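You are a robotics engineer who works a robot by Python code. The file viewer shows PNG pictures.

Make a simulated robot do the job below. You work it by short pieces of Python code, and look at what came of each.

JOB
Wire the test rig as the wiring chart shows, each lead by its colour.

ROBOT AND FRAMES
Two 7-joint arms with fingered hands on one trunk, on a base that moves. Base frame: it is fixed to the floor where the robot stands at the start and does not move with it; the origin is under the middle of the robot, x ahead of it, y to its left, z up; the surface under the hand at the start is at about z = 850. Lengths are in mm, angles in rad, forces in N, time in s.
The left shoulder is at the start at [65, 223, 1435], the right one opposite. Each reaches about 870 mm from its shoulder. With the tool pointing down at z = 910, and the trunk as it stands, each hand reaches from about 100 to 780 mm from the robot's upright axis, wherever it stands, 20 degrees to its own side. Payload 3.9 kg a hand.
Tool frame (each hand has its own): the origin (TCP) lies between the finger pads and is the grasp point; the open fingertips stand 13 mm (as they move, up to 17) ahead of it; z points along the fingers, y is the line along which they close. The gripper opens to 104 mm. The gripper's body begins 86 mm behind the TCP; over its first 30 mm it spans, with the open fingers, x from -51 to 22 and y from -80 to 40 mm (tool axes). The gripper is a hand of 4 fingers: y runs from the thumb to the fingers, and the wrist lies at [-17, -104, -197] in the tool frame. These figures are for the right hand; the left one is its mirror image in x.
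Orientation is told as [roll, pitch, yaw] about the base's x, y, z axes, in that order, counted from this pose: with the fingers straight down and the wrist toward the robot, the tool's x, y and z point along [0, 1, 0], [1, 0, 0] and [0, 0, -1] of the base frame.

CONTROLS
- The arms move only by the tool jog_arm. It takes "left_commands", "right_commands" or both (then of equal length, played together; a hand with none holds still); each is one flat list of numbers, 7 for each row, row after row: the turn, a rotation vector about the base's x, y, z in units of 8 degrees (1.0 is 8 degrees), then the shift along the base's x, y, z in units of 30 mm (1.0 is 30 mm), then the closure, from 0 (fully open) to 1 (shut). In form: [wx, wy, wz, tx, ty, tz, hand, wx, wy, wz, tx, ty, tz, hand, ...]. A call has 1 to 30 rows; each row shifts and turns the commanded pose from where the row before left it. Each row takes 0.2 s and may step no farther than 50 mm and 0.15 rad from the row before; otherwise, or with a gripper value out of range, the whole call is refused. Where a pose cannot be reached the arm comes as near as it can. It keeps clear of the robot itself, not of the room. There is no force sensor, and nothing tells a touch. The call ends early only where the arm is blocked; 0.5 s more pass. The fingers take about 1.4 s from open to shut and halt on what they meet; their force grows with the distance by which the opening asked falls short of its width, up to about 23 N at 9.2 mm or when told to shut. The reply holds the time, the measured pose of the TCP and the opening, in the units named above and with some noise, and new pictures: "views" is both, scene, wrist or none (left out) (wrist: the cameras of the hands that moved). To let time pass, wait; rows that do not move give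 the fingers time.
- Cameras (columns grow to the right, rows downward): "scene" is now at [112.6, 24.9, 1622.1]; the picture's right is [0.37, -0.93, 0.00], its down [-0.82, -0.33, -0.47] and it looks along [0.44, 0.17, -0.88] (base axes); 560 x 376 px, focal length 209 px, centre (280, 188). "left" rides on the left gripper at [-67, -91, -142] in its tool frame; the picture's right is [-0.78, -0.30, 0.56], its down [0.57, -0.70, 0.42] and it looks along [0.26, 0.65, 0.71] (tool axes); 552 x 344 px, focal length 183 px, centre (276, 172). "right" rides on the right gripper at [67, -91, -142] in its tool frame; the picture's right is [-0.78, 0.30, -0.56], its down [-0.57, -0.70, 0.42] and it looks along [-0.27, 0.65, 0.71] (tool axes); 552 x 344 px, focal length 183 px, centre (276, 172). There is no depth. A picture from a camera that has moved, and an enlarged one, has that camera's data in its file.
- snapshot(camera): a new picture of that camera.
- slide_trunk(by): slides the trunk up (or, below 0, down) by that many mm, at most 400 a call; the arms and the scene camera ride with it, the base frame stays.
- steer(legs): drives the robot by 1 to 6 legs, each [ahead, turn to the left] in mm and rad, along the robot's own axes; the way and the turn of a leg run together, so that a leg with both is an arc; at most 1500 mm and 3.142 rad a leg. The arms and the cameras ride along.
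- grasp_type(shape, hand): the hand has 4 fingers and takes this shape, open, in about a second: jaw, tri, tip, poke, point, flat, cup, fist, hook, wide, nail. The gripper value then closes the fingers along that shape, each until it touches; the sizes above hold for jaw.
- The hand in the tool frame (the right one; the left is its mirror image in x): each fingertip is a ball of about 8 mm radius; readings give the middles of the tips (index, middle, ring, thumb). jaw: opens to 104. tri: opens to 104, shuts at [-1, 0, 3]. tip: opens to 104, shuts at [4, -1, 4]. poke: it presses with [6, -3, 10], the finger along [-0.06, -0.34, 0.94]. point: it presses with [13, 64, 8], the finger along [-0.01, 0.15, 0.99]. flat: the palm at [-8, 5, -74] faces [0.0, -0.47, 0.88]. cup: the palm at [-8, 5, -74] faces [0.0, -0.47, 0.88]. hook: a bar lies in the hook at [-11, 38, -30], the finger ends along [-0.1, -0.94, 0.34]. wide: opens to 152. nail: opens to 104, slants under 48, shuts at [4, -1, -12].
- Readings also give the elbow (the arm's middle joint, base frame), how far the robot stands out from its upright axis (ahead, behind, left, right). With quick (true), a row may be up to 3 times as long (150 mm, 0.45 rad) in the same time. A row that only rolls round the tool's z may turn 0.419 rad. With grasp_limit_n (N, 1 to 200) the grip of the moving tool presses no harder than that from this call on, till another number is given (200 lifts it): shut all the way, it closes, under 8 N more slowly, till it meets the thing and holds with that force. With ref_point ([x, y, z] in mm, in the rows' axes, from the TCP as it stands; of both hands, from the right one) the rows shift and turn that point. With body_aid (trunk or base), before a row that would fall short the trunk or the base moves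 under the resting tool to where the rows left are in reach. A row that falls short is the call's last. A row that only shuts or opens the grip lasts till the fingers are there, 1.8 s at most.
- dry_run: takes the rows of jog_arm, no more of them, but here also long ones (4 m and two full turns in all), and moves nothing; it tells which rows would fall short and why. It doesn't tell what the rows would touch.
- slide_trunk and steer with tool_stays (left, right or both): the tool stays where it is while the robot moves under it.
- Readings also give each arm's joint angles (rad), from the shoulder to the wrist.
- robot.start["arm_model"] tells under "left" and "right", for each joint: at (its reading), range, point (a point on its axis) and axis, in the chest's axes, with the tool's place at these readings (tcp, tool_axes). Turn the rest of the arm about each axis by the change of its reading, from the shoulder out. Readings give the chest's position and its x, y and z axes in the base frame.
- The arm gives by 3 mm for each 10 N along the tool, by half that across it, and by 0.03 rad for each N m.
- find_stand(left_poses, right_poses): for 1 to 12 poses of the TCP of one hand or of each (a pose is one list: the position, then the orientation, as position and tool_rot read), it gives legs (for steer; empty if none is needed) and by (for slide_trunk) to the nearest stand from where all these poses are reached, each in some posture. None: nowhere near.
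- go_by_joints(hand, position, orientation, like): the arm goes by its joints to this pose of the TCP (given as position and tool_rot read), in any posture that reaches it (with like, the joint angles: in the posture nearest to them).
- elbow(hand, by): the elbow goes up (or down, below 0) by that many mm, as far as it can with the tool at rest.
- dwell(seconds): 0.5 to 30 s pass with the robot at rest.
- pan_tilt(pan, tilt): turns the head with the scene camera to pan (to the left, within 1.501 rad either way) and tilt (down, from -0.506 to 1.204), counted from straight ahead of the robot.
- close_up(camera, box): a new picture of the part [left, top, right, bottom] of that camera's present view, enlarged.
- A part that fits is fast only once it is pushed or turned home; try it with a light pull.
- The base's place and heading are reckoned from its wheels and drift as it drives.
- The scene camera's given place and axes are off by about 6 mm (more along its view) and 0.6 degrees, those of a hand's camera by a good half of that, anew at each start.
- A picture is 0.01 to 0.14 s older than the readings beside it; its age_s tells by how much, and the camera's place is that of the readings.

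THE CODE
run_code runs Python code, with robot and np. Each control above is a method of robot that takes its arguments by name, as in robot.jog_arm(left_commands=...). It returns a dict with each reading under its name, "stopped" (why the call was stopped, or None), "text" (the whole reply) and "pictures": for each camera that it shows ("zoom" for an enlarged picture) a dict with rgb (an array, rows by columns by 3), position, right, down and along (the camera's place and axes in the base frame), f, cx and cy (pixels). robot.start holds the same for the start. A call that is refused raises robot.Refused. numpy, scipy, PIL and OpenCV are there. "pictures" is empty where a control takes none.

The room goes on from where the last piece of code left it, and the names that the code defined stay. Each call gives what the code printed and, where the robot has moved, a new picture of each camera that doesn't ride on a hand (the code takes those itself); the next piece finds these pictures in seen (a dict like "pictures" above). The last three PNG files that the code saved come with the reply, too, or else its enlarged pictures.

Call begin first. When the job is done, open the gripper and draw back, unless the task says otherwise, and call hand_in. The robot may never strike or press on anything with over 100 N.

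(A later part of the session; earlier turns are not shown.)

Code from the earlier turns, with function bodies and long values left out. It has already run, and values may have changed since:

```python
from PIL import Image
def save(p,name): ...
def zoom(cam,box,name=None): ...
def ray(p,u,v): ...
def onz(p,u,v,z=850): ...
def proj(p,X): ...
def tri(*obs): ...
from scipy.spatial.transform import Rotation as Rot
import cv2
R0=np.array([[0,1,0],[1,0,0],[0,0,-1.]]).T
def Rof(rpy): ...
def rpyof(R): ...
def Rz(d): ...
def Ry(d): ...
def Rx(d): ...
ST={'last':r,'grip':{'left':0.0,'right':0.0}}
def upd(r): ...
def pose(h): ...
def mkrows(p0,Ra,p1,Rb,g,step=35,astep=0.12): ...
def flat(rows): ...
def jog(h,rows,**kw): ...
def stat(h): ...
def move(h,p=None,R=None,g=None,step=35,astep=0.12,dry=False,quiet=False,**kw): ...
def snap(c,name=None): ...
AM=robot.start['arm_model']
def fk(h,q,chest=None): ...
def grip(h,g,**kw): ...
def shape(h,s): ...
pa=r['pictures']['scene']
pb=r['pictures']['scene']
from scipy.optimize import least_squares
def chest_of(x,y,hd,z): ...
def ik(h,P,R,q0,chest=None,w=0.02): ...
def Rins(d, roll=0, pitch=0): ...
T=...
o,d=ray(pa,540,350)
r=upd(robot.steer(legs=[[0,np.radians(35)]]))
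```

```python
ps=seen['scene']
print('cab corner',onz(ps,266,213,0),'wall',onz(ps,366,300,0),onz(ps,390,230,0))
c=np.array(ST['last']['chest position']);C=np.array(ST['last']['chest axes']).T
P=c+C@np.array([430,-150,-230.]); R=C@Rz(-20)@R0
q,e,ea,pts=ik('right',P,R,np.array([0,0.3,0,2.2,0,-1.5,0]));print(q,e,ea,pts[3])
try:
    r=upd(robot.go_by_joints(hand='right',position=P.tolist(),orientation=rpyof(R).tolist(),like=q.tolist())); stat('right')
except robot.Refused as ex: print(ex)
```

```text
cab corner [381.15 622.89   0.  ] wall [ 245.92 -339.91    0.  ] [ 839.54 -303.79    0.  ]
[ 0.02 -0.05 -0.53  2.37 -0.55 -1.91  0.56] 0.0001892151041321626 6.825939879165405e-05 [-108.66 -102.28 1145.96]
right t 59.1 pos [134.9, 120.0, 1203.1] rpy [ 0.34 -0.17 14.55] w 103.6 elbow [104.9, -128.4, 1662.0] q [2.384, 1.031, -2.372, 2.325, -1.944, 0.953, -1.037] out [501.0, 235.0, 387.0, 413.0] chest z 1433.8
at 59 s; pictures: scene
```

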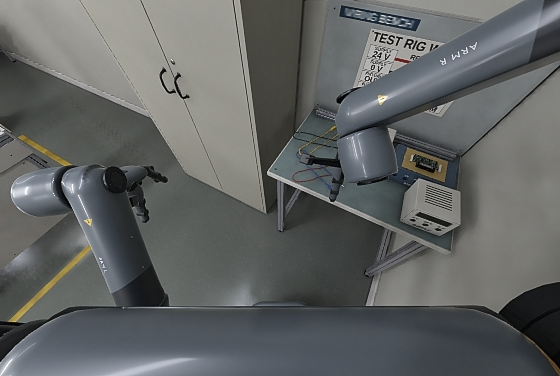

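```python
qA=np.array(ST['last']['right_joint angles']); qB=np.array([0.15,0.25,-0.4,2.2,-0.2,-1.6,0.5])
for t in np.linspace(0,1,9):
    q=qA+(qB-qA)*t; P,R,pts,_=fk('right',q)
    print(round(t,2),'tcp',P.round(),'elbow',pts[3].round(),'wrist',pts[5].round(),'| chest tcp',(C.T@(P-c)).round(),'wr',(C.T@(pts[5]-c)).round())
```

```text
0.0 tcp [ 136.  122. 1205.] elbow [ 102. -130. 1665.] wrist [  39.   78. 1401.] | chest tcp [ 431. -150. -229.] wr [ 326. -130.  -33.]
0.12 tcp [ -33.  184. 1168.] elbow [ 138.  -90. 1616.] wrist [ -11.  104. 1375.] | chest tcp [ 327.   -3. -265.] wr [299. -81. -58.]
0.25 tcp [-186.  236. 1223.] elbow [ 164.  -62. 1550.] wrist [ -61.  123. 1369.] | chest tcp [ 231.  128. -210.] wr [269. -37. -65.]
0.38 tcp [-259.  289. 1347.] elbow [ 176.  -47. 1473.] wrist [ -98.  139. 1383.] | chest tcp [201. 213. -87.] wr [248.  -3. -50.]
0.5 tcp [-216.  338. 1475.] elbow [ 170.  -47. 1392.] wrist [-108.  153. 1412.] | chest tcp [265. 228.  41.] wr [248.  15. -22.]
0.62 tcp [ -75.  365. 1534.] elbow [ 147.  -60. 1314.] wrist [ -83.  163. 1439.] | chest tcp [396. 170. 101.] wr [274.   9.   6.]
0.75 tcp [  95.  347. 1486.] elbow [ 105.  -84. 1246.] wrist [ -25.  163. 1448.] | chest tcp [525.  59.  53.] wr [321. -24.  15.]
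0.88 tcp [ 216.  272. 1349.] elbow [  47. -115. 1192.] wrist [  51.  141. 1424.] | chest tcp [582. -72. -84.] wr [372. -85.  -9.]
1.0 tcp [ 238.  152. 1184.] elbow [ -24. -149. 1158.] wrist [ 122.   89. 1364.] | chest tcp [ 531. -183. -250.] wr [ 400. -169.  -70.]
at 59 s; pictures: none, as the robot has not moved
```

```python
def showpath(h,qs,n=4):
    for a,b in zip(qs[:-1],qs[1:]):
        for t in np.linspace(0,1,n+1)[1:]:
            q=a+(b-a)*t; P,R,pts,_=fk(h,q)
            print('tcp',P.round(),'elbow',pts[3].round(),'wrist',pts[5].round(),'| chest tcp',(C.T@(P-c)).round(),'wr',(C.T@(pts[5]-c)).round())
qM1=np.array([1.9,1.0,-2.0,1.8,-1.6,0.4,-0.7]); qM2=np.array([0.9,0.8,-1.1,1.8,-0.6,-0.3,0.0])
showpath('right',[qA,qM1,qM2,qB])
```

```text
tcp [ 127.  180. 1198.] elbow [ 120. -122. 1644.] wrist [  60.  110. 1399.] | chest tcp [ 457.  -96. -235.] wr [ 361. -116.  -34.]
tcp [ 123.  240. 1203.] elbow [ 136. -115. 1622.] wrist [  82.  138. 1398.] | chest tcp [ 488.  -45. -230.] wr [ 396. -106.  -36.]
tcp [ 130.  297. 1219.] elbow [ 150. -111. 1597.] wrist [ 108.  163. 1396.] | chest tcp [ 526.   -2. -214.] wr [ 431. -100.  -37.]
tcp [ 151.  348. 1243.] elbow [ 163. -108. 1571.] wrist [ 137.  183. 1393.] | chest tcp [ 571.   28. -190.] wr [ 466. -100.  -40.]
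tcp [  75.  399. 1272.] elbow [ 180. -101. 1513.] wrist [ 106.  205. 1376.] | chest tcp [ 539.  113. -161.] wr [453. -64. -57.]
tcp [  61.  432. 1322.] elbow [ 187. -103. 1450.] wrist [  91.  217. 1370.] | chest tcp [ 546.  148. -112.] wr [448. -46. -63.]
tcp [ 110.  441. 1356.] elbow [ 181. -115. 1387.] wrist [  99.  218. 1367.] | chest tcp [591. 128. -77.] wr [455. -50. -66.]
tcp [ 198.  417. 1347.] elbow [ 162. -136. 1327.] wrist [ 128.  205. 1357.] | chest tcp [650.  58. -86.] wr [472. -77. -77.]
tcp [ 222.  385. 1350.] elbow [ 131. -134. 1272.] wrist [ 102.  198. 1363.] | chest tcp [651.  18. -84.] wr [446. -68. -70.]
tcp [ 252.  325. 1316.] elbow [  89. -136. 1223.] wrist [  96.  176. 1371.] | chest tcp [ 642.  -49. -117.] wr [428. -82. -62.]
tcp [ 263.  244. 1254.] elbow [  36. -142. 1184.] wrist [ 106.  139. 1373.] | chest tcp [ 604. -121. -179.] wr [ 416. -118.  -60.]
tcp [ 238.  152. 1184.] elbow [ -24. -149. 1158.] wrist [ 122.   89. 1364.] | chest tcp [ 531. -183. -250.] wr [ 400. -169.  -70.]
at 59 s; pictures: none, as the robot has not moved
```

```python
def goq(h,q):
    P,R,_,_=fk(h,q)
    try:
        r=upd(robot.go_by_joints(hand=h,position=P.tolist(),orientation=rpyof(R).tolist(),like=[float(x) for x in q])); stat(h)
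        return np.abs(np.array(r[h+'_joint angles'])-q).max()
    except robot.Refused as ex: print(ex); return 9
for q in [qM1,(qM1*0.7+qM2*0.3),(qM1*0.3+qM2*0.7),qM2,(qM2+qB)/2,qB]:
    e=goq('right',q); print(q,e)
    if e>0.7: break
```

```text
right t 60.6 pos [151.5, 347.1, 1243.0] rpy [51.62 37.82  0.92] w 103.6 elbow [158.5, -107.7, 1573.8] q [1.913, 0.993, -2.018, 1.794, -1.583, 0.387, -0.709] out [632.0, 235.0, 387.0, 430.0] chest z 1433.8
[ 1.9  1.  -2.   1.8 -1.6  0.4 -0.7] 0.017999999999999794
right t 61.9 pos [66.4, 406.8, 1281.0] rpy [93.62 75.   25.55] w 103.6 elbow [183.5, -104.4, 1499.6] q [1.585, 0.941, -1.716, 1.799, -1.323, 0.199, -0.473] out [573.0, 235.0, 387.0, 436.0] chest z 1435.9
[ 1.6   0.94 -1.73  1.8  -1.3   0.19 -0.49] 0.02300000000000013
right t 63.2 pos [96.0, 440.3, 1353.3] rpy [-120.32   46.52  143.35] w 103.6 elbow [183.9, -114.6, 1403.6] q [1.215, 0.866, -1.379, 1.798, -0.911, -0.086, -0.183] out [606.0, 235.0, 387.0, 437.0] chest z 1435.9
[ 1.2   0.86 -1.37  1.8  -0.9  -0.09 -0.21] 0.026999999999999996
right t 64.6 pos [198.0, 416.4, 1349.1] rpy [-96.72   8.54 134.3 ] w 103.6 elbow [177.8, -132.7, 1380.5] q [1.101, 0.899, -1.295, 1.77, -0.852, -0.339, 0.449] out [671.0, 235.0, 387.0, 452.0] chest z 1434.1
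[ 0.9  0.8 -1.1  1.8 -0.6 -0.3  0. ] 0.449
right t 66.0 pos [250.9, 324.7, 1316.5] rpy [-56.49 -29.22  89.5 ] w 103.7 elbow [158.4, -158.1, 1323.3] q [0.838, 0.862, -1.086, 2.03, -0.333, -1.03, 0.695] out [689.0, 235.0, 388.0, 462.0] chest z 1434.1
[ 0.53  0.53 -0.75  2.   -0.4  -0.95  0.25] 0.44499999999999995
right t 67.9 pos [236.4, 152.5, 1184.9] rpy [-5.79 -8.54 30.19] w 103.7 elbow [-25.4, -148.5, 1155.7] q [0.145, 0.236, -0.398, 2.203, -0.209, -1.595, 0.489] out [603.0, 235.0, 388.0, 344.0] chest z 1432.5
[ 0.15  0.25 -0.4   2.2  -0.2  -1.6   0.5 ] 0.014000000000000012
at 68 s; pictures: scene
```

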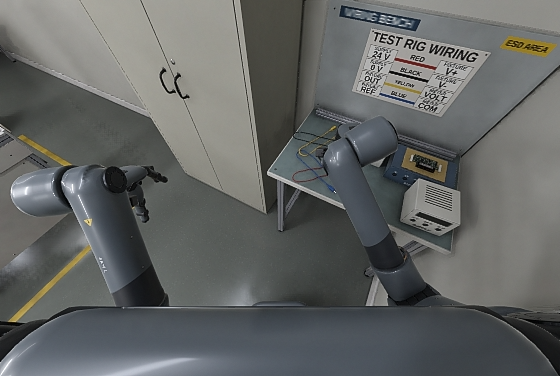

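```python
move('left',c+C@np.array([420,230,-250.]),C@R0)
move('right',c+C@np.array([450,-150,-240.]),C@R0)
r=upd(robot.steer(legs=[[200,0],[0,np.radians(-28)]])); print(r['robot x, y, heading'])
r=upd(robot.steer(legs=[[140,0]])); print(r['robot x, y, heading'])
stat('left');stat('right')
```

```text
left t 68.7 pos [-146.2, 485.2, 1164.7] rpy [ 0.    0.   34.95] w 103.2 elbow [-342.7, 182.6, 1146.3] q [-0.098, -0.18, 0.168, 2.51, -0.003, -1.758, -0.265] out [603.0, 235.0, 368.0, 344.0] chest z 1433.8
right t 69.8 pos [153.3, 131.5, 1193.8] rpy [-0.11  0.17 34.66] w 103.7 elbow [-49.1, -159.7, 1153.6] q [0.066, 0.232, -0.447, 2.429, -0.077, -1.817, 0.494] out [527.0, 235.0, 367.0, 346.0] chest z 1434.1
[-133.7, 120.0, 0.116]
[3.6, 131.1, 0.114]
left t 75.2 pos [373.3, 484.2, 1166.7] rpy [0.06 0.11 6.76] w 103.2 elbow [57.0, 316.5, 1147.0] q [-0.098, -0.18, 0.166, 2.51, -0.003, -1.759, -0.264] out [527.0, 243.0, 367.0, 345.0] chest z 1433.8
right t 75.2 pos [470.2, 32.5, 1193.9] rpy [0.   0.11 6.36] w 103.7 elbow [152.9, -128.4, 1154.0] q [0.07, 0.23, -0.445, 2.428, -0.075, -1.82, 0.494] out [527.0, 243.0, 367.0, 345.0] chest z 1433.8
at 75 s; pictures: scene
```

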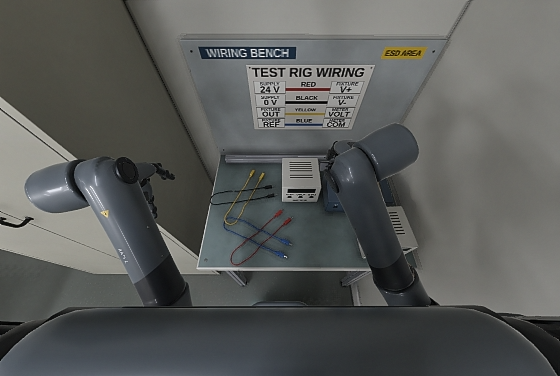

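```python
def move(h,p=None,R=None,g=None,step=35,astep=0.12,dry=False,quiet=False,**kw):
    p0,Ra=pose(h)
    if p is None: p=p0
    if R is None: R=Ra
    if g is None: g=ST['grip'][h]
    rows=mkrows(p0,Ra,p,R,g,step,astep)
    if dry:
        rr=robot.dry_run(**{h+'_commands':flat(rows[:30])}); print(rr['text']); return rr
    ST['grip'][h]=g
    r=jog(h,rows,**kw)
    p1,R1_=pose(h); e=np.linalg.norm(p1-np.array(p)); ea=np.degrees(np.linalg.norm(Rot.from_matrix(R1_@R.T).as_rotvec()))
    r['err']=e; r['ok']=(e<5 and ea<2.5 and not r['stopped'])
    if not r['ok']: print('!! SHORT',h,round(e,1),round(ea,1),'|',r['text'].split('time:')[0][:400])
    if not quiet: stat(h)
    return r
def zat(cam,X,half=46,name=None,base=None):
    if base is None: base=snap(cam)
    u,v=proj(base,X); W,H=(560,376) if cam=='scene' else (552,344)
    hw=half; hh=half*H/W
    u=min(max(u,hw),W-hw); v=min(max(v,hh),H-hh)
    return zoom(cam,[float(u-hw),float(v-hh),float(u+hw),float(v+hh)],name)
grip('left',0.8)
move('left',[450,280,1000],Rz(10)@R0)
p=snap('left','a.png')
z=zat('left',[565,115,900],46,'b.png',p)
print(z['f'],z['cx'],z['cy'])
```

```text
grip 0.8 w 19.4 [[-8.1, 15.3, 3.0], [11.5, 15.2, 2.6], [29.8, -6.0, -56.6], [0.7, -12.7, 0.6]]
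left t 79.6 pos [449.4, 280.4, 1001.6] rpy [ 0.06 -0.23  9.91] w 21.0 elbow [24.1, 401.8, 1145.9] q [-0.143, 0.211, -0.66, 1.972, -0.349, -1.241, 0.75] out [527.0, 243.0, 334.0, 345.0] chest z 1433.6
1094.4 -463.5 541.2
at 80 s; pictures: scene, a.png, b.png
```

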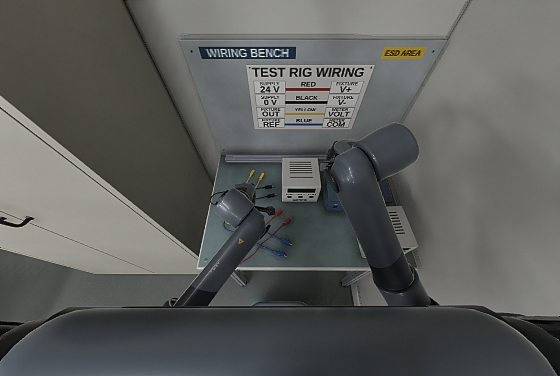

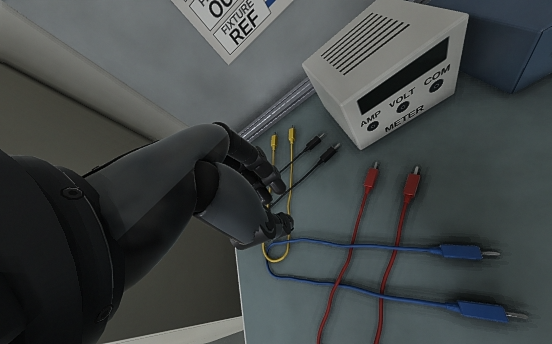

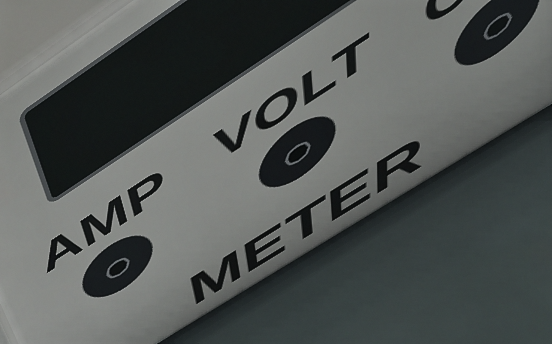

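```python
from scipy import ndimage as ndi
def projN(p,X):
    d=np.asarray(X,float)-np.array(p['position']); zz=d@p['along']
    return np.stack([p['cx']+p['f']*(d@p['right'])/zz, p['cy']+p['f']*(d@p['down'])/zz],-1)
def rect(p,O,ex,ey,hw,hh,res=0.2):
    a=np.arange(-hw,hw+1e-6,res); b=np.arange(-hh,hh+1e-6,res)
    X=np.array(O,float)+a[None,:,None]*np.array(ex)+b[:,None,None]*np.array(ey)
    uv=projN(p,X).astype(np.float32)-0.5
    return cv2.remap(np.asarray(p['rgb']),uv[...,0],uv[...,1],cv2.INTER_LINEAR,borderValue=(255,0,255))
def faceaxes(d): return Rz(d)@np.array([0,-1.,0]),np.array([0,0,-1.])
def finddisc(p,O,ex,ey,rad=9.3,hw=24,res=0.2):
    im=rect(p,O,ex,ey,hw,hw,res); g=im.astype(np.float32).mean(2)
    bad=(im[...,0]>250)&(im[...,1]<5)
    g=np.log(cv2.GaussianBlur(g,(0,0),1.5)+8)
    gy,gx=np.gradient(g); 
    n=int((rad+1.5)/res); yy,xx=np.mgrid[-n:n+1,-n:n+1]*res; rr=np.hypot(xx,yy)+1e-6
    K=np.exp(-((rr-rad)/0.5)**2); K/=K.sum()
    m=np.hypot(gx,gy); s=1/(m+0.01); s[ndi.binary_dilation(bad,iterations=6)]=0
    sc=cv2.filter2D(gx*s,-1,(K*xx/rr).astype(np.float32),borderType=cv2.BORDER_CONSTANT)+cv2.filter2D(gy*s,-1,(K*yy/rr).astype(np.float32),borderType=cv2.BORDER_CONSTANT)
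    j,i=np.unravel_index(np.argmax(sc),sc.shape); c=np.array([i,j],float)
    for it in range(2):
        th=np.linspace(0,2*np.pi,72,endpoint=False); rs=np.arange(rad-1.6,rad+1.6,0.05)/res
        xs=c[0]+np.cos(th)[:,None]*rs; ys=c[1]+np.sin(th)[:,None]*rs
        gl=cv2.GaussianBlur(im.astype(np.float32).mean(2),(0,0),1.2)
        pr=ndi.map_coordinates(gl,[ys,xs],order=1); dd=ndi.gaussian_filter1d(pr,3,axis=1,order=1)
        k=dd.argmax(1); re=rs[k]
        A=np.c_[np.ones(72),np.cos(th),np.sin(th),np.cos(2*th),np.sin(2*th)]
        s_=least_squares(lambda x:A@x-re,np.r_[np.median(re),0,0,0,0],loss='soft_l1',f_scale=0.5); x=s_.x
        c=c+x[1:3]
    rms=np.percentile(np.abs(A@x-re),85)*res
    X=np.array(O,float)+(c[0]*res-hw)*ex+(c[1]*res-hw)*ey
    vis=im.copy(); cv2.circle(vis,(int(round(c[0])),int(round(c[1]))),int(x[0]),(0,255,0),1); cv2.drawMarker(vis,(int(round(c[0])),int(round(c[1]))),(255,0,0),0,8)
    return dict(X=X,uv=projN(p,X),r=x[0]*res,score=float(sc.max()),rms=rms,vis=vis,ell=x[3:5]*res)
ex,ey=faceaxes(7)
V=[]
for uv in [(117,266),(297,152),(498,24)]:
    o,d=ray(z,*uv); nrm=Rz(7)@np.array([1.,0,0]); X=o+d*((np.array([560,115,900])-o)@nrm)/(d@nrm)
    f=finddisc(z,X,ex,ey); print(f['X'],f['r'],f['score'],f['rms'],f['ell']); V.append(f['vis'])
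Image.fromarray(np.hstack(V)).save('a.png')
```

```text
[555.1  154.88 908.98] 8.5312947217881 0.4272019863128662 0.030664654174878837 [0.06 0.05]
[560.32 112.4  908.42] 8.567349425610983 0.44245219230651855 0.029167936437307636 [0.07 0.04]
[565.53  69.99 907.54] 8.352618714663171 0.4365122318267822 0.1683329571470612 [0.07 0.28]
at 80 s; pictures: a.png
```

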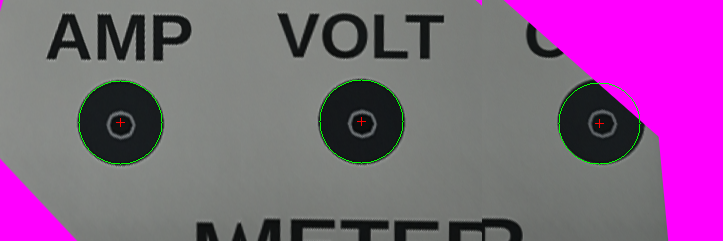

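```python
LM={'AMP':([555,155,908],7),'VOLT':([560,112,908],7),'COM':([565.5,70,908],7),'V-':([527,-21,908],5),'V+':([530,-65,908],5),
    '5V':([361,-152,908],11),'24V':([369,-195,908],11),'0V':([377,-237,908],11)}
OBS=[]
def observe(cam,names=None,tag=None,store=True,cor=None):
    base=snap(cam); W,H=(560,376) if cam=='scene' else (552,344); out={}; V=[]
    if cor: base=cor(base,cam)
    for n in (names or LM):
        X,d=LM[n]; X=np.array(X,float); ex,ey=faceaxes(d); nrm=Rz(d)@np.array([-1.,0,0])
        v=base['position']-X; 
        if v@nrm/np.linalg.norm(v)<0.22 or (X-base['position'])@base['along']<20: continue
        u,w=proj(base,X)
        if not(10<u<W-10 and 10<w<H-10): continue
        zz=zat(cam,X,46,None,base); zc=cor(zz,cam) if cor else zz
        f=finddisc(zc,X,ex,ey,rad=8.5)
        ok=f['score']>0.3 and f['rms']<0.15 and abs(f['r']-8.5)<0.7
        vis=f['vis'].copy(); cv2.putText(vis,n+(' ok' if ok else ' BAD'),(5,20),0,0.6,(255,255,0),1); V.append(cv2.resize(vis,(160,160)))
        if ok:
            out[n]=f['X']
            if store: OBS.append(dict(cam=cam,n=n,p={k:v for k,v in zz.items() if k!='rgb'},uv=f['uv'],t=ST['last']['time'],tag=tag))
        print('  ',cam,n,f['X'],'r %.2f sc %.2f rms %.2f'%(f['r'],f['score'],f['rms']),ok)
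    return out,V
def sheet(V,name,w=7):
    if not V: return
    V=list(V)+[np.zeros_like(V[0])]*((-len(V))%w)
    Image.fromarray(np.vstack([np.hstack(V[i:i+w]) for i in range(0,len(V),w)])).save(name)
VV=[]
o,V=observe('left'); VV+=V
for P,R in [([440,250,1000],Rz(-25)@R0),([440,170,1020],Rz(-60)@R0),([450,230,960],Rz(-20)@Ry(-20)@R0)]:
    r=move('left',P,R)
    o,V=observe('left'); VV+=V
sheet(VV,'a.png')
```

```text
left AMP [555.01 154.9  909.09] r 8.52 sc 0.91 rms 0.03 True
   left VOLT [559.93 112.57 908.88] r 8.55 sc 0.92 rms 0.03 True
   left COM [565.54  69.7  907.86] r 8.60 sc 0.92 rms 0.03 True
left t 81.3 pos [439.6, 249.8, 997.6] rpy [ -0.11  -0.06 -25.32] w 21.0 elbow [45.9, 469.5, 1163.5] q [-0.049, 0.452, -0.703, 2.061, 0.147, -1.087, 0.271] out [527.0, 243.0, 407.0, 345.0] chest z 1433.6
   left AMP [554.96 155.36 903.98] r 8.68 sc 0.92 rms 0.04 True
   left VOLT [559.96 112.35 903.9 ] r 8.70 sc 0.91 rms 0.04 True
   left COM [565.65  68.79 903.14] r 8.74 sc 0.91 rms 0.05 True
   left V- [526.78 -18.44 908.79] r 8.47 sc 0.87 rms 0.06 True
   left V+ [529.45 -58.67 910.45] r 8.40 sc 0.85 rms 0.05 True
left t 83.0 pos [440.6, 170.2, 1021.2] rpy [  0.11   0.06 -59.99] w 21.0 elbow [132.2, 487.5, 1184.6] q [0.248, 0.508, -0.834, 2.019, 0.623, -1.124, -0.157] out [527.0, 243.0, 414.0, 345.0] chest z 1433.0
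   left AMP [553.28 169.03 899.51] r 8.48 sc 0.24 rms 1.18 False
   left VOLT [561.76  97.7  901.51] r 8.66 sc 0.32 rms 1.03 False
   left COM [566.8   59.4  912.53] r 8.71 sc 0.34 rms 1.28 False
   left V- [527.03 -21.33 909.13] r 8.51 sc 0.87 rms 0.11 True
   left V+ [529.7  -61.61 911.06] r 8.41 sc 0.86 rms 0.11 True
left t 84.9 pos [448.2, 227.8, 959.1] rpy [  0.   -19.88 -19.82] w 21.0 elbow [-33.8, 392.2, 1155.8] q [-0.332, 0.206, -0.623, 1.874, -0.176, -0.508, 0.199] out [527.0, 243.0, 328.0, 345.0] chest z 1432.0
   left AMP [555.18 153.52 900.14] r 8.73 sc 0.90 rms 0.05 True
   left VOLT [560.22 110.21 900.02] r 8.76 sc 0.89 rms 0.03 True
   left COM [565.93  66.47 899.49] r 8.81 sc 0.87 rms 0.03 True
   left V- [527.15 -22.76 902.52] r 8.59 sc 0.87 rms 0.04 True
   left V+ [529.9  -63.87 903.45] r 8.53 sc 0.87 rms 0.03 True
at 85 s; pictures: scene, a.png
```

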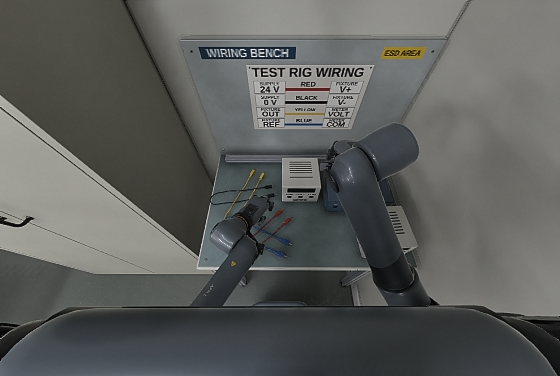

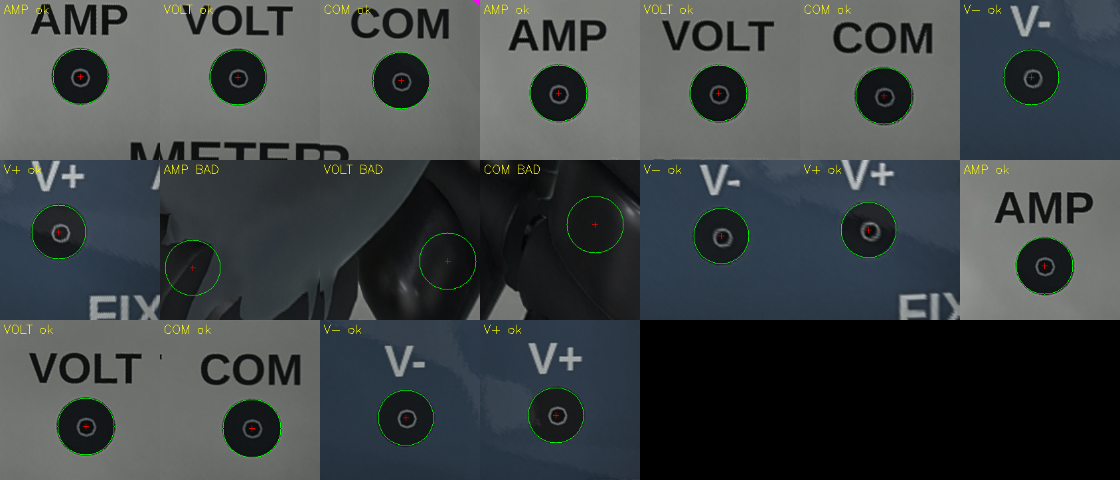

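```python
def rest(s=0.5): return upd(robot.dwell(seconds=s))
rest(); stat('left')
VV=[]
for P,R in [([420,130,980],Rz(15)@Ry(-25)@R0),([450,100,990],Rz(45)@Ry(-10)@R0),([430,120,960],Rz(70)@Ry(-15)@R0),([400,200,960],Rz(0)@Ry(-35)@R0),([420,150,1000],Rz(10)@Rx(-30)@Ry(-20)@R0)]:
    pass
r=move('right',[420,-90,1150],Rz(0)@R0)
for P,R in [([420,180,980],Rz(15)@Ry(-25)@R0),([440,170,990],Rz(40)@Ry(-10)@R0),([420,230,960],Rz(0)@Ry(-35)@R0),([430,200,1000],Rz(10)@Rx(-25)@Ry(-20)@R0)]:
    r=move('left',P,R); rest(); stat('left')
    o,V=observe('left'); VV+=V
sheet(VV,'a.png')
```

```text
left t 85.4 pos [448.2, 227.7, 959.0] rpy [ -0.11 -19.88 -19.82] w 21.0 elbow [-31.6, 391.4, 1156.1] q [-0.333, 0.204, -0.623, 1.874, -0.178, -0.506, 0.197] out [527.0, 243.0, 328.0, 345.0] chest z 1432.0
!! SHORT right 49.8 2.4 | 
right t 86.4 pos [438.8, -46.6, 1165.6] rpy [-0.23 -0.06  2.35] w 103.7 elbow [64.6, -37.3, 1148.5] q [-0.218, -0.15, -0.239, 2.51, -0.283, -1.677, 0.028] out [503.0, 243.0, 329.0, 288.0] chest z 1433.2
left t 89.2 pos [419.8, 180.9, 980.7] rpy [  0.06 -24.92  14.95] w 21.0 elbow [15.0, 405.3, 1147.8] q [-0.136, 0.253, -1.061, 1.686, -1.1, -1.154, 1.543] out [486.0, 243.0, 340.0, 288.0] chest z 1433.1
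left t 89.7 pos [420.0, 180.8, 980.8] rpy [  0.17 -24.92  14.9 ] w 21.0 elbow [15.0, 405.3, 1147.8] q [-0.136, 0.253, -1.061, 1.686, -1.098, -1.154, 1.541] out [486.0, 243.0, 340.0, 289.0] chest z 1435.0
   left AMP [555.73 149.1  902.73] r 8.62 sc 0.91 rms 0.04 True
   left VOLT [560.7  106.32 902.64] r 8.64 sc 0.91 rms 0.03 True
   left COM [566.31  63.44 902.13] r 8.68 sc 0.91 rms 0.03 True
   left V- [527.53 -27.11 905.46] r 8.49 sc 0.86 rms 0.03 True
left t 91.2 pos [440.8, 169.4, 988.5] rpy [  0.   -10.14  40.16] w 21.0 elbow [76.3, 333.2, 1144.2] q [0.024, -0.024, -0.993, 1.548, -0.815, -1.588, 1.574] out [487.0, 243.0, 288.0, 289.0] chest z 1434.5
left t 91.7 pos [441.3, 169.0, 988.0] rpy [ -0.11 -10.03  40.05] w 21.0 elbow [78.9, 332.8, 1146.7] q [0.024, -0.026, -0.993, 1.545, -0.817, -1.585, 1.576] out [486.0, 243.0, 288.0, 289.0] chest z 1434.5
   left AMP [556.07 146.32 908.78] r 8.40 sc 0.88 rms 0.05 True
   left VOLT [560.91 104.55 908.59] r 8.42 sc 0.88 rms 0.04 True
   left COM [566.38  62.79 907.65] r 8.48 sc 0.90 rms 0.03 True
left t 93.6 pos [418.2, 229.8, 959.7] rpy [ -0.11 -34.84   0.29] w 21.0 elbow [45.3, 516.0, 1187.5] q [0.012, 0.649, -1.194, 1.7, -1.236, -0.96, 1.932] out [486.0, 243.0, 451.0, 289.0] chest z 1434.8
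left t 94.1 pos [418.3, 230.1, 959.8] rpy [ -0.34 -35.01   0.4 ] w 21.0 elbow [48.2, 515.4, 1186.7] q [0.012, 0.649, -1.194, 1.702, -1.234, -0.96, 1.93] out [486.0, 243.0, 452.0, 288.0] chest z 1433.0
   left AMP [555.35 152.18 900.2 ] r 8.77 sc 0.89 rms 0.04 True
   left VOLT [560.4  108.76 900.24] r 8.78 sc 0.88 rms 0.04 True
   left COM [566.1   65.09 900.01] r 8.81 sc 0.87 rms 0.03 True
   left V- [527.43 -25.94 902.15] r 8.64 sc 0.87 rms 0.03 True
   left V+ [530.23 -67.67 902.86] r 8.60 sc 0.87 rms 0.03 True
left t 95.5 pos [429.3, 199.7, 1000.4] rpy [-26.18 -18.11  18.33] w 21.0 elbow [37.9, 511.4, 1183.4] q [-0.024, 0.637, -1.091, 1.913, -0.829, -0.867, 1.953] out [486.0, 243.0, 448.0, 289.0] chest z 1433.0
left t 96.0 pos [429.4, 199.9, 1000.4] rpy [-26.07 -18.22  18.33] w 21.0 elbow [37.9, 511.4, 1183.4] q [-0.024, 0.637, -1.091, 1.911, -0.833, -0.869, 1.953] out [486.0, 243.0, 448.0, 289.0] chest z 1433.0
   left AMP [555.19 153.44 905.77] r 8.62 sc 0.92 rms 0.04 True
   left VOLT [560.15 110.74 905.74] r 8.64 sc 0.91 rms 0.03 True
   left COM [565.77  67.78 905.17] r 8.67 sc 0.91 rms 0.03 True
   left V- [526.98 -20.72 909.89] r 8.44 sc 0.86 rms 0.04 True
   left V+ [529.67 -61.27 911.22] r 8.38 sc 0.83 rms 0.03 True
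at 96 s; pictures: scene, a.png
```

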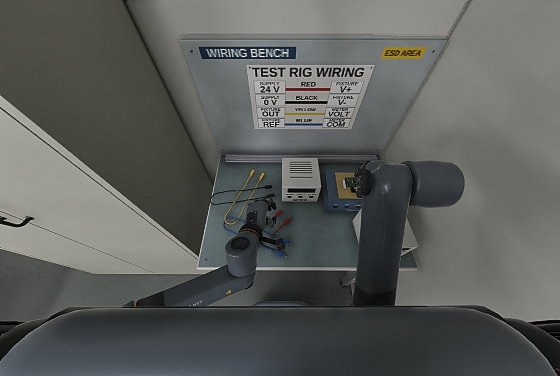

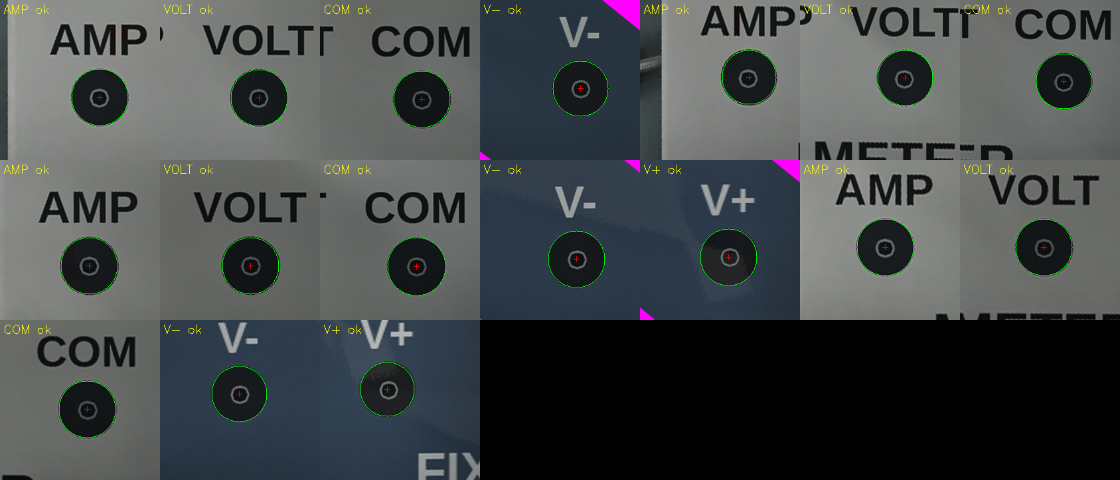

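```python
def camR(p): return np.array([p['right'],p['down'],p['along']],float).T
def setcam(p,pos,R):
    q=dict(p); q['position']=np.array(pos,float); q['right'],q['down'],q['along']=R[:,0].copy(),R[:,1].copy(),R[:,2].copy(); return q
AVG={}
def still(cams,n=4):
    acc={c:[] for c in cams}; tp={'left':[],'right':[]}
    for i in range(n):
        rest()
        for h in tp: tp[h].append(pose(h))
        for c in cams:
            p=snap(c); acc[c].append((p['position'],camR(p)))
    av=lambda L:(np.mean([a for a,b in L],0),Rot.from_matrix([b for a,b in L]).mean().as_matrix())
    AVG.clear()
    for c in cams: AVG[c]=av(acc[c])
    for h in tp: AVG[h+'_tool']=av(tp[h])
    AVG['t']=ST['last']['time']
    return acc
def obs2(cam,names=None,n=4,**kw):
    k=len(OBS); still([cam],n); o,V=observe(cam,names,**kw)
    for ob in OBS[k:]: ob['p']=setcam(ob['p'],*AVG[cam]); ob['navg']=n
    return o,V
move('left',[420,380,1060],Rz(0)@R0)
acc=still(['left','scene'],5)
for c in acc: print(c,np.std([a for a,b in acc[c]],0),np.degrees(np.std([Rot.from_matrix(b@acc[c][0][1].T).as_rotvec() for a,b in acc[c]],0)))
VV=[]
for P,R in [([470,0,1060],Rz(20)@R0),([440,40,1000],Rz(50)@Ry(-15)@R0),([440,60,990],Rz(0)@Ry(-20)@R0),([440,100,990],Rz(-35)@Ry(-10)@R0)]:
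    r=move('right',P,R)
    o,V=obs2('right'); VV+=V
sheet(VV,'a.png')
```

```text
left t 97.6 pos [422.3, 380.7, 1060.0] rpy [-0.06  0.11  0.23] w 20.9 elbow [82.2, 638.5, 1346.6] q [0.241, 1.314, -0.984, 2.347, 0.19, -0.991, 1.304] out [502.0, 243.0, 563.0, 289.0] chest z 1431.5
left [0.08 0.11 0.  ] [0.   0.01 0.  ]
scene [0.1  0.08 0.04] [0. 0. 0.]
right t 101.4 pos [469.6, -1.8, 1057.0] rpy [ 0.34  0.06 20.05] w 103.7 elbow [55.7, -140.9, 1152.2] q [-0.26, 0.216, -0.321, 2.262, 0.077, -1.309, 0.108] out [525.0, 243.0, 563.0, 337.0] chest z 1432.2
   right AMP [556.09 146.12 897.53] r 8.61 sc 0.94 rms 0.04 True
   right VOLT [561.1  103.05 897.19] r 8.64 sc 0.94 rms 0.06 True
   right COM [566.73  59.98 895.94] r 8.68 sc 0.94 rms 0.05 True
   right V- [527.98 -32.15 903.7 ] r 8.54 sc 0.89 rms 0.05 True
   right V+ [530.73 -73.31 906.86] r 8.40 sc 0.32 rms 1.26 False
right t 104.8 pos [439.4, 40.4, 999.5] rpy [ -0.11 -15.01  50.13] w 103.7 elbow [28.3, -210.4, 1182.2] q [-0.374, 0.482, -0.361, 2.196, 0.646, -0.803, -0.44] out [502.0, 243.0, 562.0, 416.0] chest z 1433.2
   right AMP [556.13 145.77 893.5 ] r 8.63 sc 0.94 rms 0.03 True
   right VOLT [561.15 102.64 893.53] r 8.65 sc 0.94 rms 0.05 True
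   right COM [565.91  66.65 913.09] r 8.16 sc 0.21 rms 1.46 False
   right V- [528.11 -33.74 897.75] r 8.60 sc 0.89 rms 0.04 True
   right V+ [530.97 -76.06 899.1 ] r 8.55 sc 0.88 rms 0.03 True
STOPPED: stopped in row 1 (right hand): the arm was blocked; the commanded pose is now the measured one
!! SHORT right 16.7 50.2 | 
right t 108.4 pos [438.4, 47.0, 1000.4] rpy [  0.4  -14.9   49.85] w 103.7 elbow [99.0, -308.2, 1252.3] q [-0.188, 0.944, -0.675, 2.171, 0.431, -0.463, 0.161] out [502.0, 243.0, 566.0, 523.0] chest z 1435.4
STOPPED: stopped (right hand): the arm was blocked; the commanded pose is now the measured one
   right AMP [556.08 146.18 894.76] r 8.62 sc 0.94 rms 0.04 True
   right VOLT [561.1  103.07 894.71] r 8.65 sc 0.94 rms 0.03 True
   right COM [565.18  72.58 918.47] r 8.83 sc 0.19 rms 1.00 False
   right V- [528.06 -33.16 898.78] r 8.60 sc 0.89 rms 0.03 True
   right V+ [530.91 -75.44 900.07] r 8.55 sc 0.88 rms 0.03 True
right t 113.7 pos [439.6, 100.6, 990.0] rpy [  0.34 -10.26 -34.89] w 103.7 elbow [61.6, -68.2, 1148.6] q [-0.192, 0.01, -0.806, 1.716, -0.942, -1.492, 1.496] out [502.0, 243.0, 562.0, 290.0] chest z 1434.7
   right AMP [554.94 155.5  897.95] r 8.59 sc 0.93 rms 0.04 True
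   right VOLT [559.9  112.78 897.48] r 8.60 sc 0.93 rms 0.03 True
   right COM [565.58  69.35 896.15] r 8.64 sc 0.94 rms 0.04 True
   right V- [526.46 -14.85 903.38] r 8.30 sc 0.83 rms 0.09 True
   right V+ [529.01 -53.64 905.2 ] r 8.21 sc 0.76 rms 0.14 True
at 116 s; pictures: scene, a.png
```

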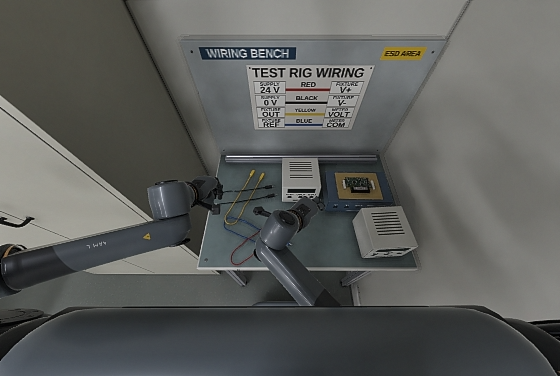

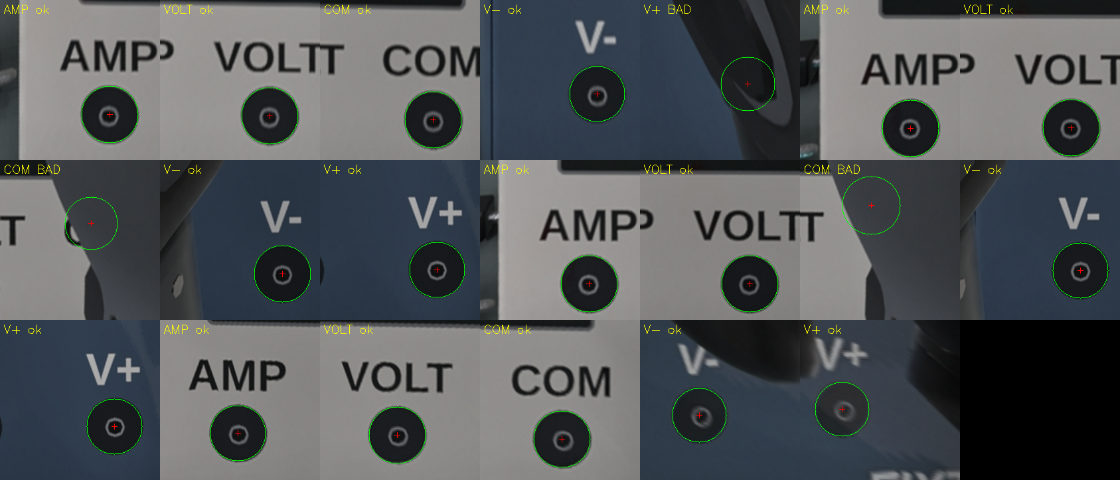

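```python
o,V=obs2('scene',n=2)
r=move('right',[470,70,1110],Rz(-20)@R0,step=25)
r=upd(robot.elbow(hand='left',by=-150)); stat('left')
r=move('left',[440,360,1100],Rz(0)@R0)
r=upd(robot.steer(legs=[[-250,0],[0,np.radians(30)]])); print(r['robot x, y, heading'],r['stands out'])
r=upd(robot.steer(legs=[[230,0],[0,np.radians(-30)]])); print(r['robot x, y, heading'])
stat('left');stat('right')
```

```text
scene AMP [554.76 156.99 902.35] r 8.81 sc 0.93 rms 0.23 False
   scene VOLT [559.81 113.55 902.37] r 8.72 sc 0.91 rms 0.26 False
   scene COM [565.57  69.46 900.93] r 8.82 sc 0.93 rms 0.19 False
   scene V- [527.2  -23.34 908.01] r 8.71 sc 0.86 rms 0.28 False
   scene V+ [530.08 -65.89 910.52] r 8.73 sc 0.86 rms 0.31 False
right t 118.3 pos [470.4, 70.0, 1109.5] rpy [ -0.17   0.46 -20.  ] w 103.7 elbow [139.4, -119.8, 1151.3] q [0.047, 0.211, -0.703, 2.145, -0.412, -1.778, 1.066] out [525.0, 243.0, 562.0, 337.0] chest z 1434.5
left t 119.8 pos [422.2, 380.4, 1060.9] rpy [-0.11  0.06  0.34] w 20.9 elbow [-3.9, 516.5, 1195.2] q [-0.206, 0.628, -0.457, 2.299, 0.112, -1.232, 0.595] out [524.0, 243.0, 456.0, 337.0] chest z 1434.1
left t 120.7 pos [441.5, 360.6, 1099.8] rpy [-0.06  0.06 -0.06] w 20.9 elbow [34.1, 512.8, 1186.9] q [-0.079, 0.599, -0.475, 2.33, 0.143, -1.379, 0.613] out [524.0, 243.0, 451.0, 337.0] chest z 1433.0
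[-243.4, 105.1, 0.64] [524.0, 238.0, 450.0, 337.0]
[-62.4, 241.5, 0.11]
left t 127.5 pos [378.4, 467.1, 1099.1] rpy [-0.29  0.06 -0.23] w 20.9 elbow [-28.8, 619.9, 1183.7] q [-0.077, 0.599, -0.476, 2.33, 0.141, -1.379, 0.614] out [525.0, 244.0, 451.0, 336.0] chest z 1434.4
right t 127.5 pos [404.6, 176.5, 1109.6] rpy [ -0.06   0.23 -20.34] w 103.7 elbow [75.4, -10.6, 1149.9] q [0.044, 0.211, -0.705, 2.145, -0.417, -1.775, 1.07] out [525.0, 244.0, 451.0, 336.0] chest z 1434.4
at 128 s; pictures: scene, 238_zoom.png, 239_zoom.png, 240_zoom.png
```

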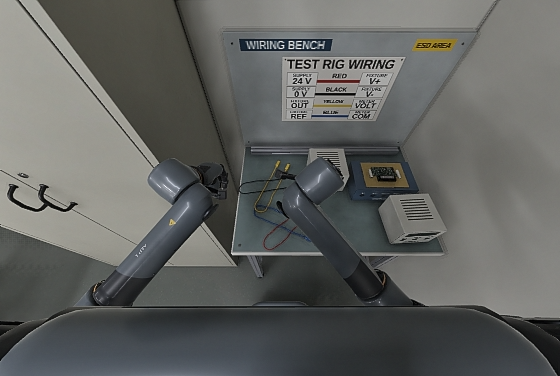

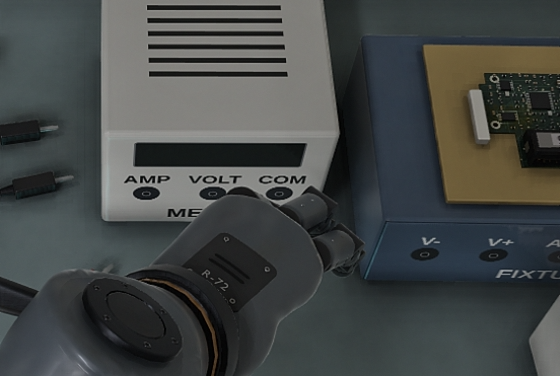

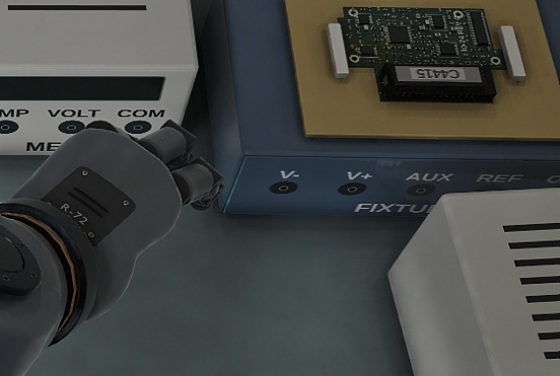

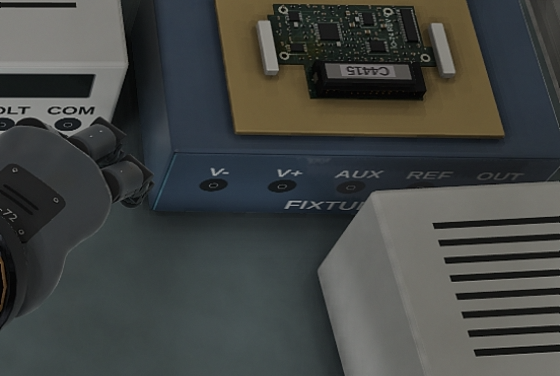

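```python
for ob in OBS: ob.setdefault('sess',0)
CAL={c:np.zeros(6) for c in('left','right','scene')}
def applycal(p,x):
    R=camR(p); return setcam(p,np.array(p['position'])+R@x[:3],R@Rot.from_rotvec(np.radians(x[3:6])).as_matrix())
def cor(p,cam): return applycal(p,CAL[cam])
def ba(obs,cams,verbose=True):
    keys=sorted({(o['sess'],o['n']) for o in obs}); X0=np.array([LM[n][0] for s,n in keys],float)
    def f(x,raw=False):
        cal={c:x[6*i:6*i+6] for i,c in enumerate(cams)}; X=x[6*len(cams):].reshape(-1,3); res=[]
        for o in obs:
            p=applycal(o['p'],cal.get(o['cam'],CAL[o['cam']])); Xi=X[keys.index((o['sess'],o['n']))]
            oo,d=ray(p,*o['uv']); e=(Xi-oo)-d*((Xi-oo)@d); res.append(e*(0.4 if o['cam']=='scene' and not raw else 1))
        if raw: return np.array(res)
        pri=np.concatenate([np.r_[cal[c][:3]/(6 if c=='scene' else 3.5),cal[c][3:]/(0.6 if c=='scene' else 0.35)] for c in cams])
        return np.r_[np.concatenate(res)/0.25,pri,((X-X0)/100).ravel()]
    s=least_squares(f,np.r_[np.concatenate([CAL[c] for c in cams]),X0.ravel()],loss='soft_l1',f_scale=1.5)
    cov=np.sqrt(np.diag(np.linalg.inv(s.jac.T@s.jac)))
    res=f(s.x,True); cal={c:s.x[6*i:6*i+6] for i,c in enumerate(cams)}; X=dict(zip(keys,s.x[6*len(cams):].reshape(-1,3)))
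    if verbose:
        for i,c in enumerate(cams): print(c,cal[c],'+-',cov[6*i:6*i+6])
        for i,k in enumerate(keys): print(k,X[k],'+-',cov[6*len(cams)+3*i:6*len(cams)+3*i+3])
        by={}
        for o,e in zip(obs,res): by.setdefault((o['cam'],o['t']),[]).append(round(float(np.linalg.norm(e)),2))
        for k in by: print(k,by[k])
    return cal,X
cal,X=ba(OBS,['left','right'])
```

```text
left [-0.69  2.91 -2.29  0.01 -0.09 -0.03] +- [0.7  0.59 0.48 0.08 0.11 0.08]
right [ 3.8  -1.18 -5.62  0.71 -0.04  0.01] +- [0.86 1.06 0.47 0.17 0.13 0.08]
(0, 'AMP') [564.85 153.66 893.39] +- [0.29 0.23 0.44]
(0, 'COM') [574.88  63.58 893.72] +- [0.31 0.29 0.47]
(0, 'V+') [544.37 -79.04 893.14] +- [0.43 0.49 0.52]
(0, 'V-') [539.93 -33.87 893.15] +- [0.31 0.33 0.48]
(0, 'VOLT') [569.95 108.55 893.47] +- [0.27 0.25 0.45]
('left', 79.6) [0.43, 0.52, 0.63]
('left', 81.3) [1.09, 1.04, 0.95, 0.44, 0.36]
('left', 83.0) [0.37, 0.37]
('left', 84.9) [0.8, 0.84, 0.95, 1.18, 1.29]
('left', 89.7) [0.49, 0.47, 0.35, 0.37]
('left', 91.7) [0.09, 0.15, 0.24]
('left', 94.1) [0.4, 0.5, 0.57, 1.33, 1.5]
('left', 96.0) [0.63, 0.84, 0.97, 1.02, 1.15]
('right', 103.4) [0.19, 0.19, 0.23, 0.27]
('right', 106.8) [0.71, 0.71, 0.55, 0.41]
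('right', 110.5) [0.4, 0.32, 0.27, 0.32]
('right', 115.8) [0.25, 0.2, 0.31, 0.45, 0.61]
at 128 s; pictures: none, as the robot has not moved
```

```python
def ba2(obs,cams,free,verbose=True,pitch=True):
    keys=sorted({(o['sess'],o['n']) for o in obs}); X0=np.array([LM[n][0] for s,n in keys],float); N=8
    def f(x,raw=False):
        cal={c:x[N*i:N*i+N] for i,c in enumerate(cams)}; X=x[N*len(cams):].reshape(-1,3); res=[]
        for o in obs:
            cc=cal[o['cam']]; p=applycal(o['p'],cc); Xi=X[keys.index((o['sess'],o['n']))]
            xy=(np.array(o['uv'])-[p['cx'],p['cy']])/p['f']; xy=xy*(1+cc[6]/100+cc[7]/100*(xy@xy))
            d=camR(p)@np.r_[xy,1]; d/=np.linalg.norm(d); oo=p['position']; e=(Xi-oo)-d*((Xi-oo)@d); res.append(e*(0.4 if o['cam']=='scene' and not raw else 1))
        if raw: return np.array(res)
        pri=np.concatenate([np.r_[cal[c][:3]/(6 if c=='scene' else 3.5),cal[c][3:6]/(0.6 if c=='scene' else 0.35),cal[c][6:]/np.array(free)] for c in cams])
        return np.r_[np.concatenate(res)/0.25,pri,((X-X0)/100).ravel()]
    s=least_squares(f,np.r_[np.zeros(N*len(cams)),X0.ravel()],loss='soft_l1',f_scale=1.5)
    cov=np.sqrt(np.diag(np.linalg.inv(s.jac.T@s.jac)))
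    res=f(s.x,True); cal={c:s.x[N*i:N*i+N] for i,c in enumerate(cams)}; X=dict(zip(keys,s.x[N*len(cams):].reshape(-1,3)))
    print('cost',s.cost)
    if verbose:
        for i,c in enumerate(cams): print(c,cal[c],'+-',cov[N*i:N*i+N])
        for i,k in enumerate(keys): print(k,X[k])
        by={}
        for o,e in zip(obs,res): by.setdefault((o['cam'],o['t']),[]).append(e)
        for k in by: print(k,np.mean(by[k],0),np.linalg.norm(by[k],axis=1))
    return cal,X
ba2(OBS,['left','right'],[1e-3,1e-3]); ba2(OBS,['left','right'],[3,3]);
print(OBS[0]['p'])
```

```text
cost 124.51483263891163
left [-0.69  2.91 -2.29  0.01 -0.09 -0.03  0.   -0.  ] +- [0.7  0.59 0.48 0.08 0.11 0.08 0.   0.  ]
right [ 3.8  -1.18 -5.62  0.71 -0.04  0.01  0.    0.  ] +- [0.86 1.06 0.47 0.17 0.13 0.08 0.   0.  ]
(0, 'AMP') [564.85 153.66 893.39]
(0, 'COM') [574.88  63.58 893.72]
(0, 'V+') [544.37 -79.04 893.14]
(0, 'V-') [539.93 -33.87 893.15]
(0, 'VOLT') [569.95 108.55 893.47]
('left', 79.6) [ 0.08  0.5  -0.12] [0.43 0.52 0.63]
('left', 81.3) [ 0.12 -0.58  0.41] [1.09 1.04 0.95 0.44 0.36]
('left', 83.0) [-0.31 -0.17 -0.07] [0.37 0.37]
('left', 84.9) [0.66 0.2  0.65] [0.8  0.84 0.95 1.18 1.29]
('left', 89.7) [-0.22 -0.18 -0.29] [0.49 0.47 0.35 0.37]
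('left', 91.7) [0.09 0.1  0.09] [0.09 0.15 0.24]
('left', 94.1) [ 0.05  0.51 -0.64] [0.4  0.5  0.57 1.33 1.5 ]
('left', 96.0) [-0.43 -0.79 -0.05] [0.63 0.84 0.97 1.02 1.15]
('right', 103.4) [0.11 0.11 0.1 ] [0.19 0.19 0.23 0.27]
('right', 106.8) [0.27 0.31 0.4 ] [0.71 0.71 0.55 0.41]
('right', 110.5) [-0.17 -0.14 -0.22] [0.4  0.32 0.27 0.32]
('right', 115.8) [-0.25  0.05 -0.19] [0.25 0.2  0.31 0.45 0.61]
cost 106.1913599529835
left [-2.18  3.4  -2.46 -0.    0.18 -0.03  0.6  -0.87] +- [0.94 0.61 1.67 0.09 0.15 0.08 0.51 0.26]
right [ 3.12 -0.9  -2.32  0.66  0.04  0.05  0.96 -0.85] +- [0.91 1.05 2.94 0.16 0.15 0.09 0.83 0.94]
(0, 'AMP') [564.95 153.34 892.49]
(0, 'COM') [574.7   63.19 893.08]
(0, 'V+') [542.89 -77.47 894.08]
(0, 'V-') [539.15 -33.47 893.3 ]
(0, 'VOLT') [569.9  108.14 892.72]
('left', 79.6) [ 0.    0.57 -0.19] [0.73 0.66 0.45]
('left', 81.3) [ 0.14 -0.44  0.3 ] [1.15 0.91 0.63 0.41 0.38]
('left', 83.0) [-0.22 -0.06 -0.12] [0.36 0.3 ]
('left', 84.9) [0.74 0.21 0.69] [0.79 0.8  0.97 1.44 1.63]
('left', 89.7) [-0.25 -0.27 -0.27] [0.42 0.4  0.33 0.86]
('left', 91.7) [0.05 0.02 0.05] [0.07 0.08 0.09]
('left', 94.1) [-0.09  0.29 -0.48] [0.34 0.51 0.68 0.84 0.59]
('left', 96.0) [-0.16 -0.43  0.09] [0.35 0.37 0.33 0.56 0.84]
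('right', 103.4) [0.09 0.19 0.05] [0.14 0.1  0.17 0.52]
('right', 106.8) [0.24 0.3  0.34] [0.54 0.58 0.48 0.5 ]
('right', 110.5) [-0.2  -0.19 -0.27] [0.57 0.44 0.32 0.25]
('right', 115.8) [-0.22  0.03 -0.11] [0.63 0.15 0.39 0.33 0.55]
{'position': array([ 370.4,  198.9, 1143. ]), 'right': array([-0.16, -0.81, -0.56]), 'down': array([-0.79,  0.45, -0.43]), 'along': array([ 0.6 ,  0.37, -0.71]), 'f': 1094.4, 'cx': -305.3, 'cy': 442.9, 'age_s': 0.083}
at 128 s; pictures: none, as the robot has not moved
```

```python
CAL.update(cal)
r=move('left',[340,430,1080],Rz(0)@R0)
r=upd(robot.steer(legs=[[80,0]])); print(r['robot x, y, heading'])
def shot(cam,name=None): 
    return cor(snap(cam,name),cam)
def zm(cam,box,name=None): return cor(zoom(cam,box,name),cam)
def zx(cam,X,half=46,name=None): return cor(zat(cam,X,half,name,shot(cam)),cam)
r=move('right',[470,-40,1090],Rz(-10)@R0); rest()
A1=shot('right','a.png')
r=move('right',[500,-150,1080],Rz(-75)@R0); rest()
A2=shot('right','b.png')
```

```text
left t 128.5 pos [338.9, 430.3, 1080.4] rpy [-0.23  0.06 -0.23] w 20.9 elbow [-58.5, 606.4, 1181.8] q [-0.176, 0.571, -0.616, 2.377, -0.042, -1.354, 0.681] out [525.0, 244.0, 441.0, 337.0] chest z 1434.4
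[21.0, 249.8, 0.112]
right t 132.1 pos [469.6, -40.0, 1091.6] rpy [  0.11   0.   -10.14] w 103.7 elbow [38.5, -119.7, 1199.4] q [-0.412, 0.559, -0.089, 2.381, 0.131, -1.314, 0.644] out [490.0, 239.0, 441.0, 442.0] chest z 1434.1
right t 135.2 pos [499.1, -148.9, 1080.6] rpy [  0.     0.17 -75.  ] w 103.7 elbow [128.9, -58.9, 1160.2] q [-0.077, 0.328, 0.026, 1.981, -0.311, -1.791, 1.326] out [500.0, 239.0, 441.0, 527.0] chest z 1433.9
at 136 s; pictures: scene, a.png, b.png
```

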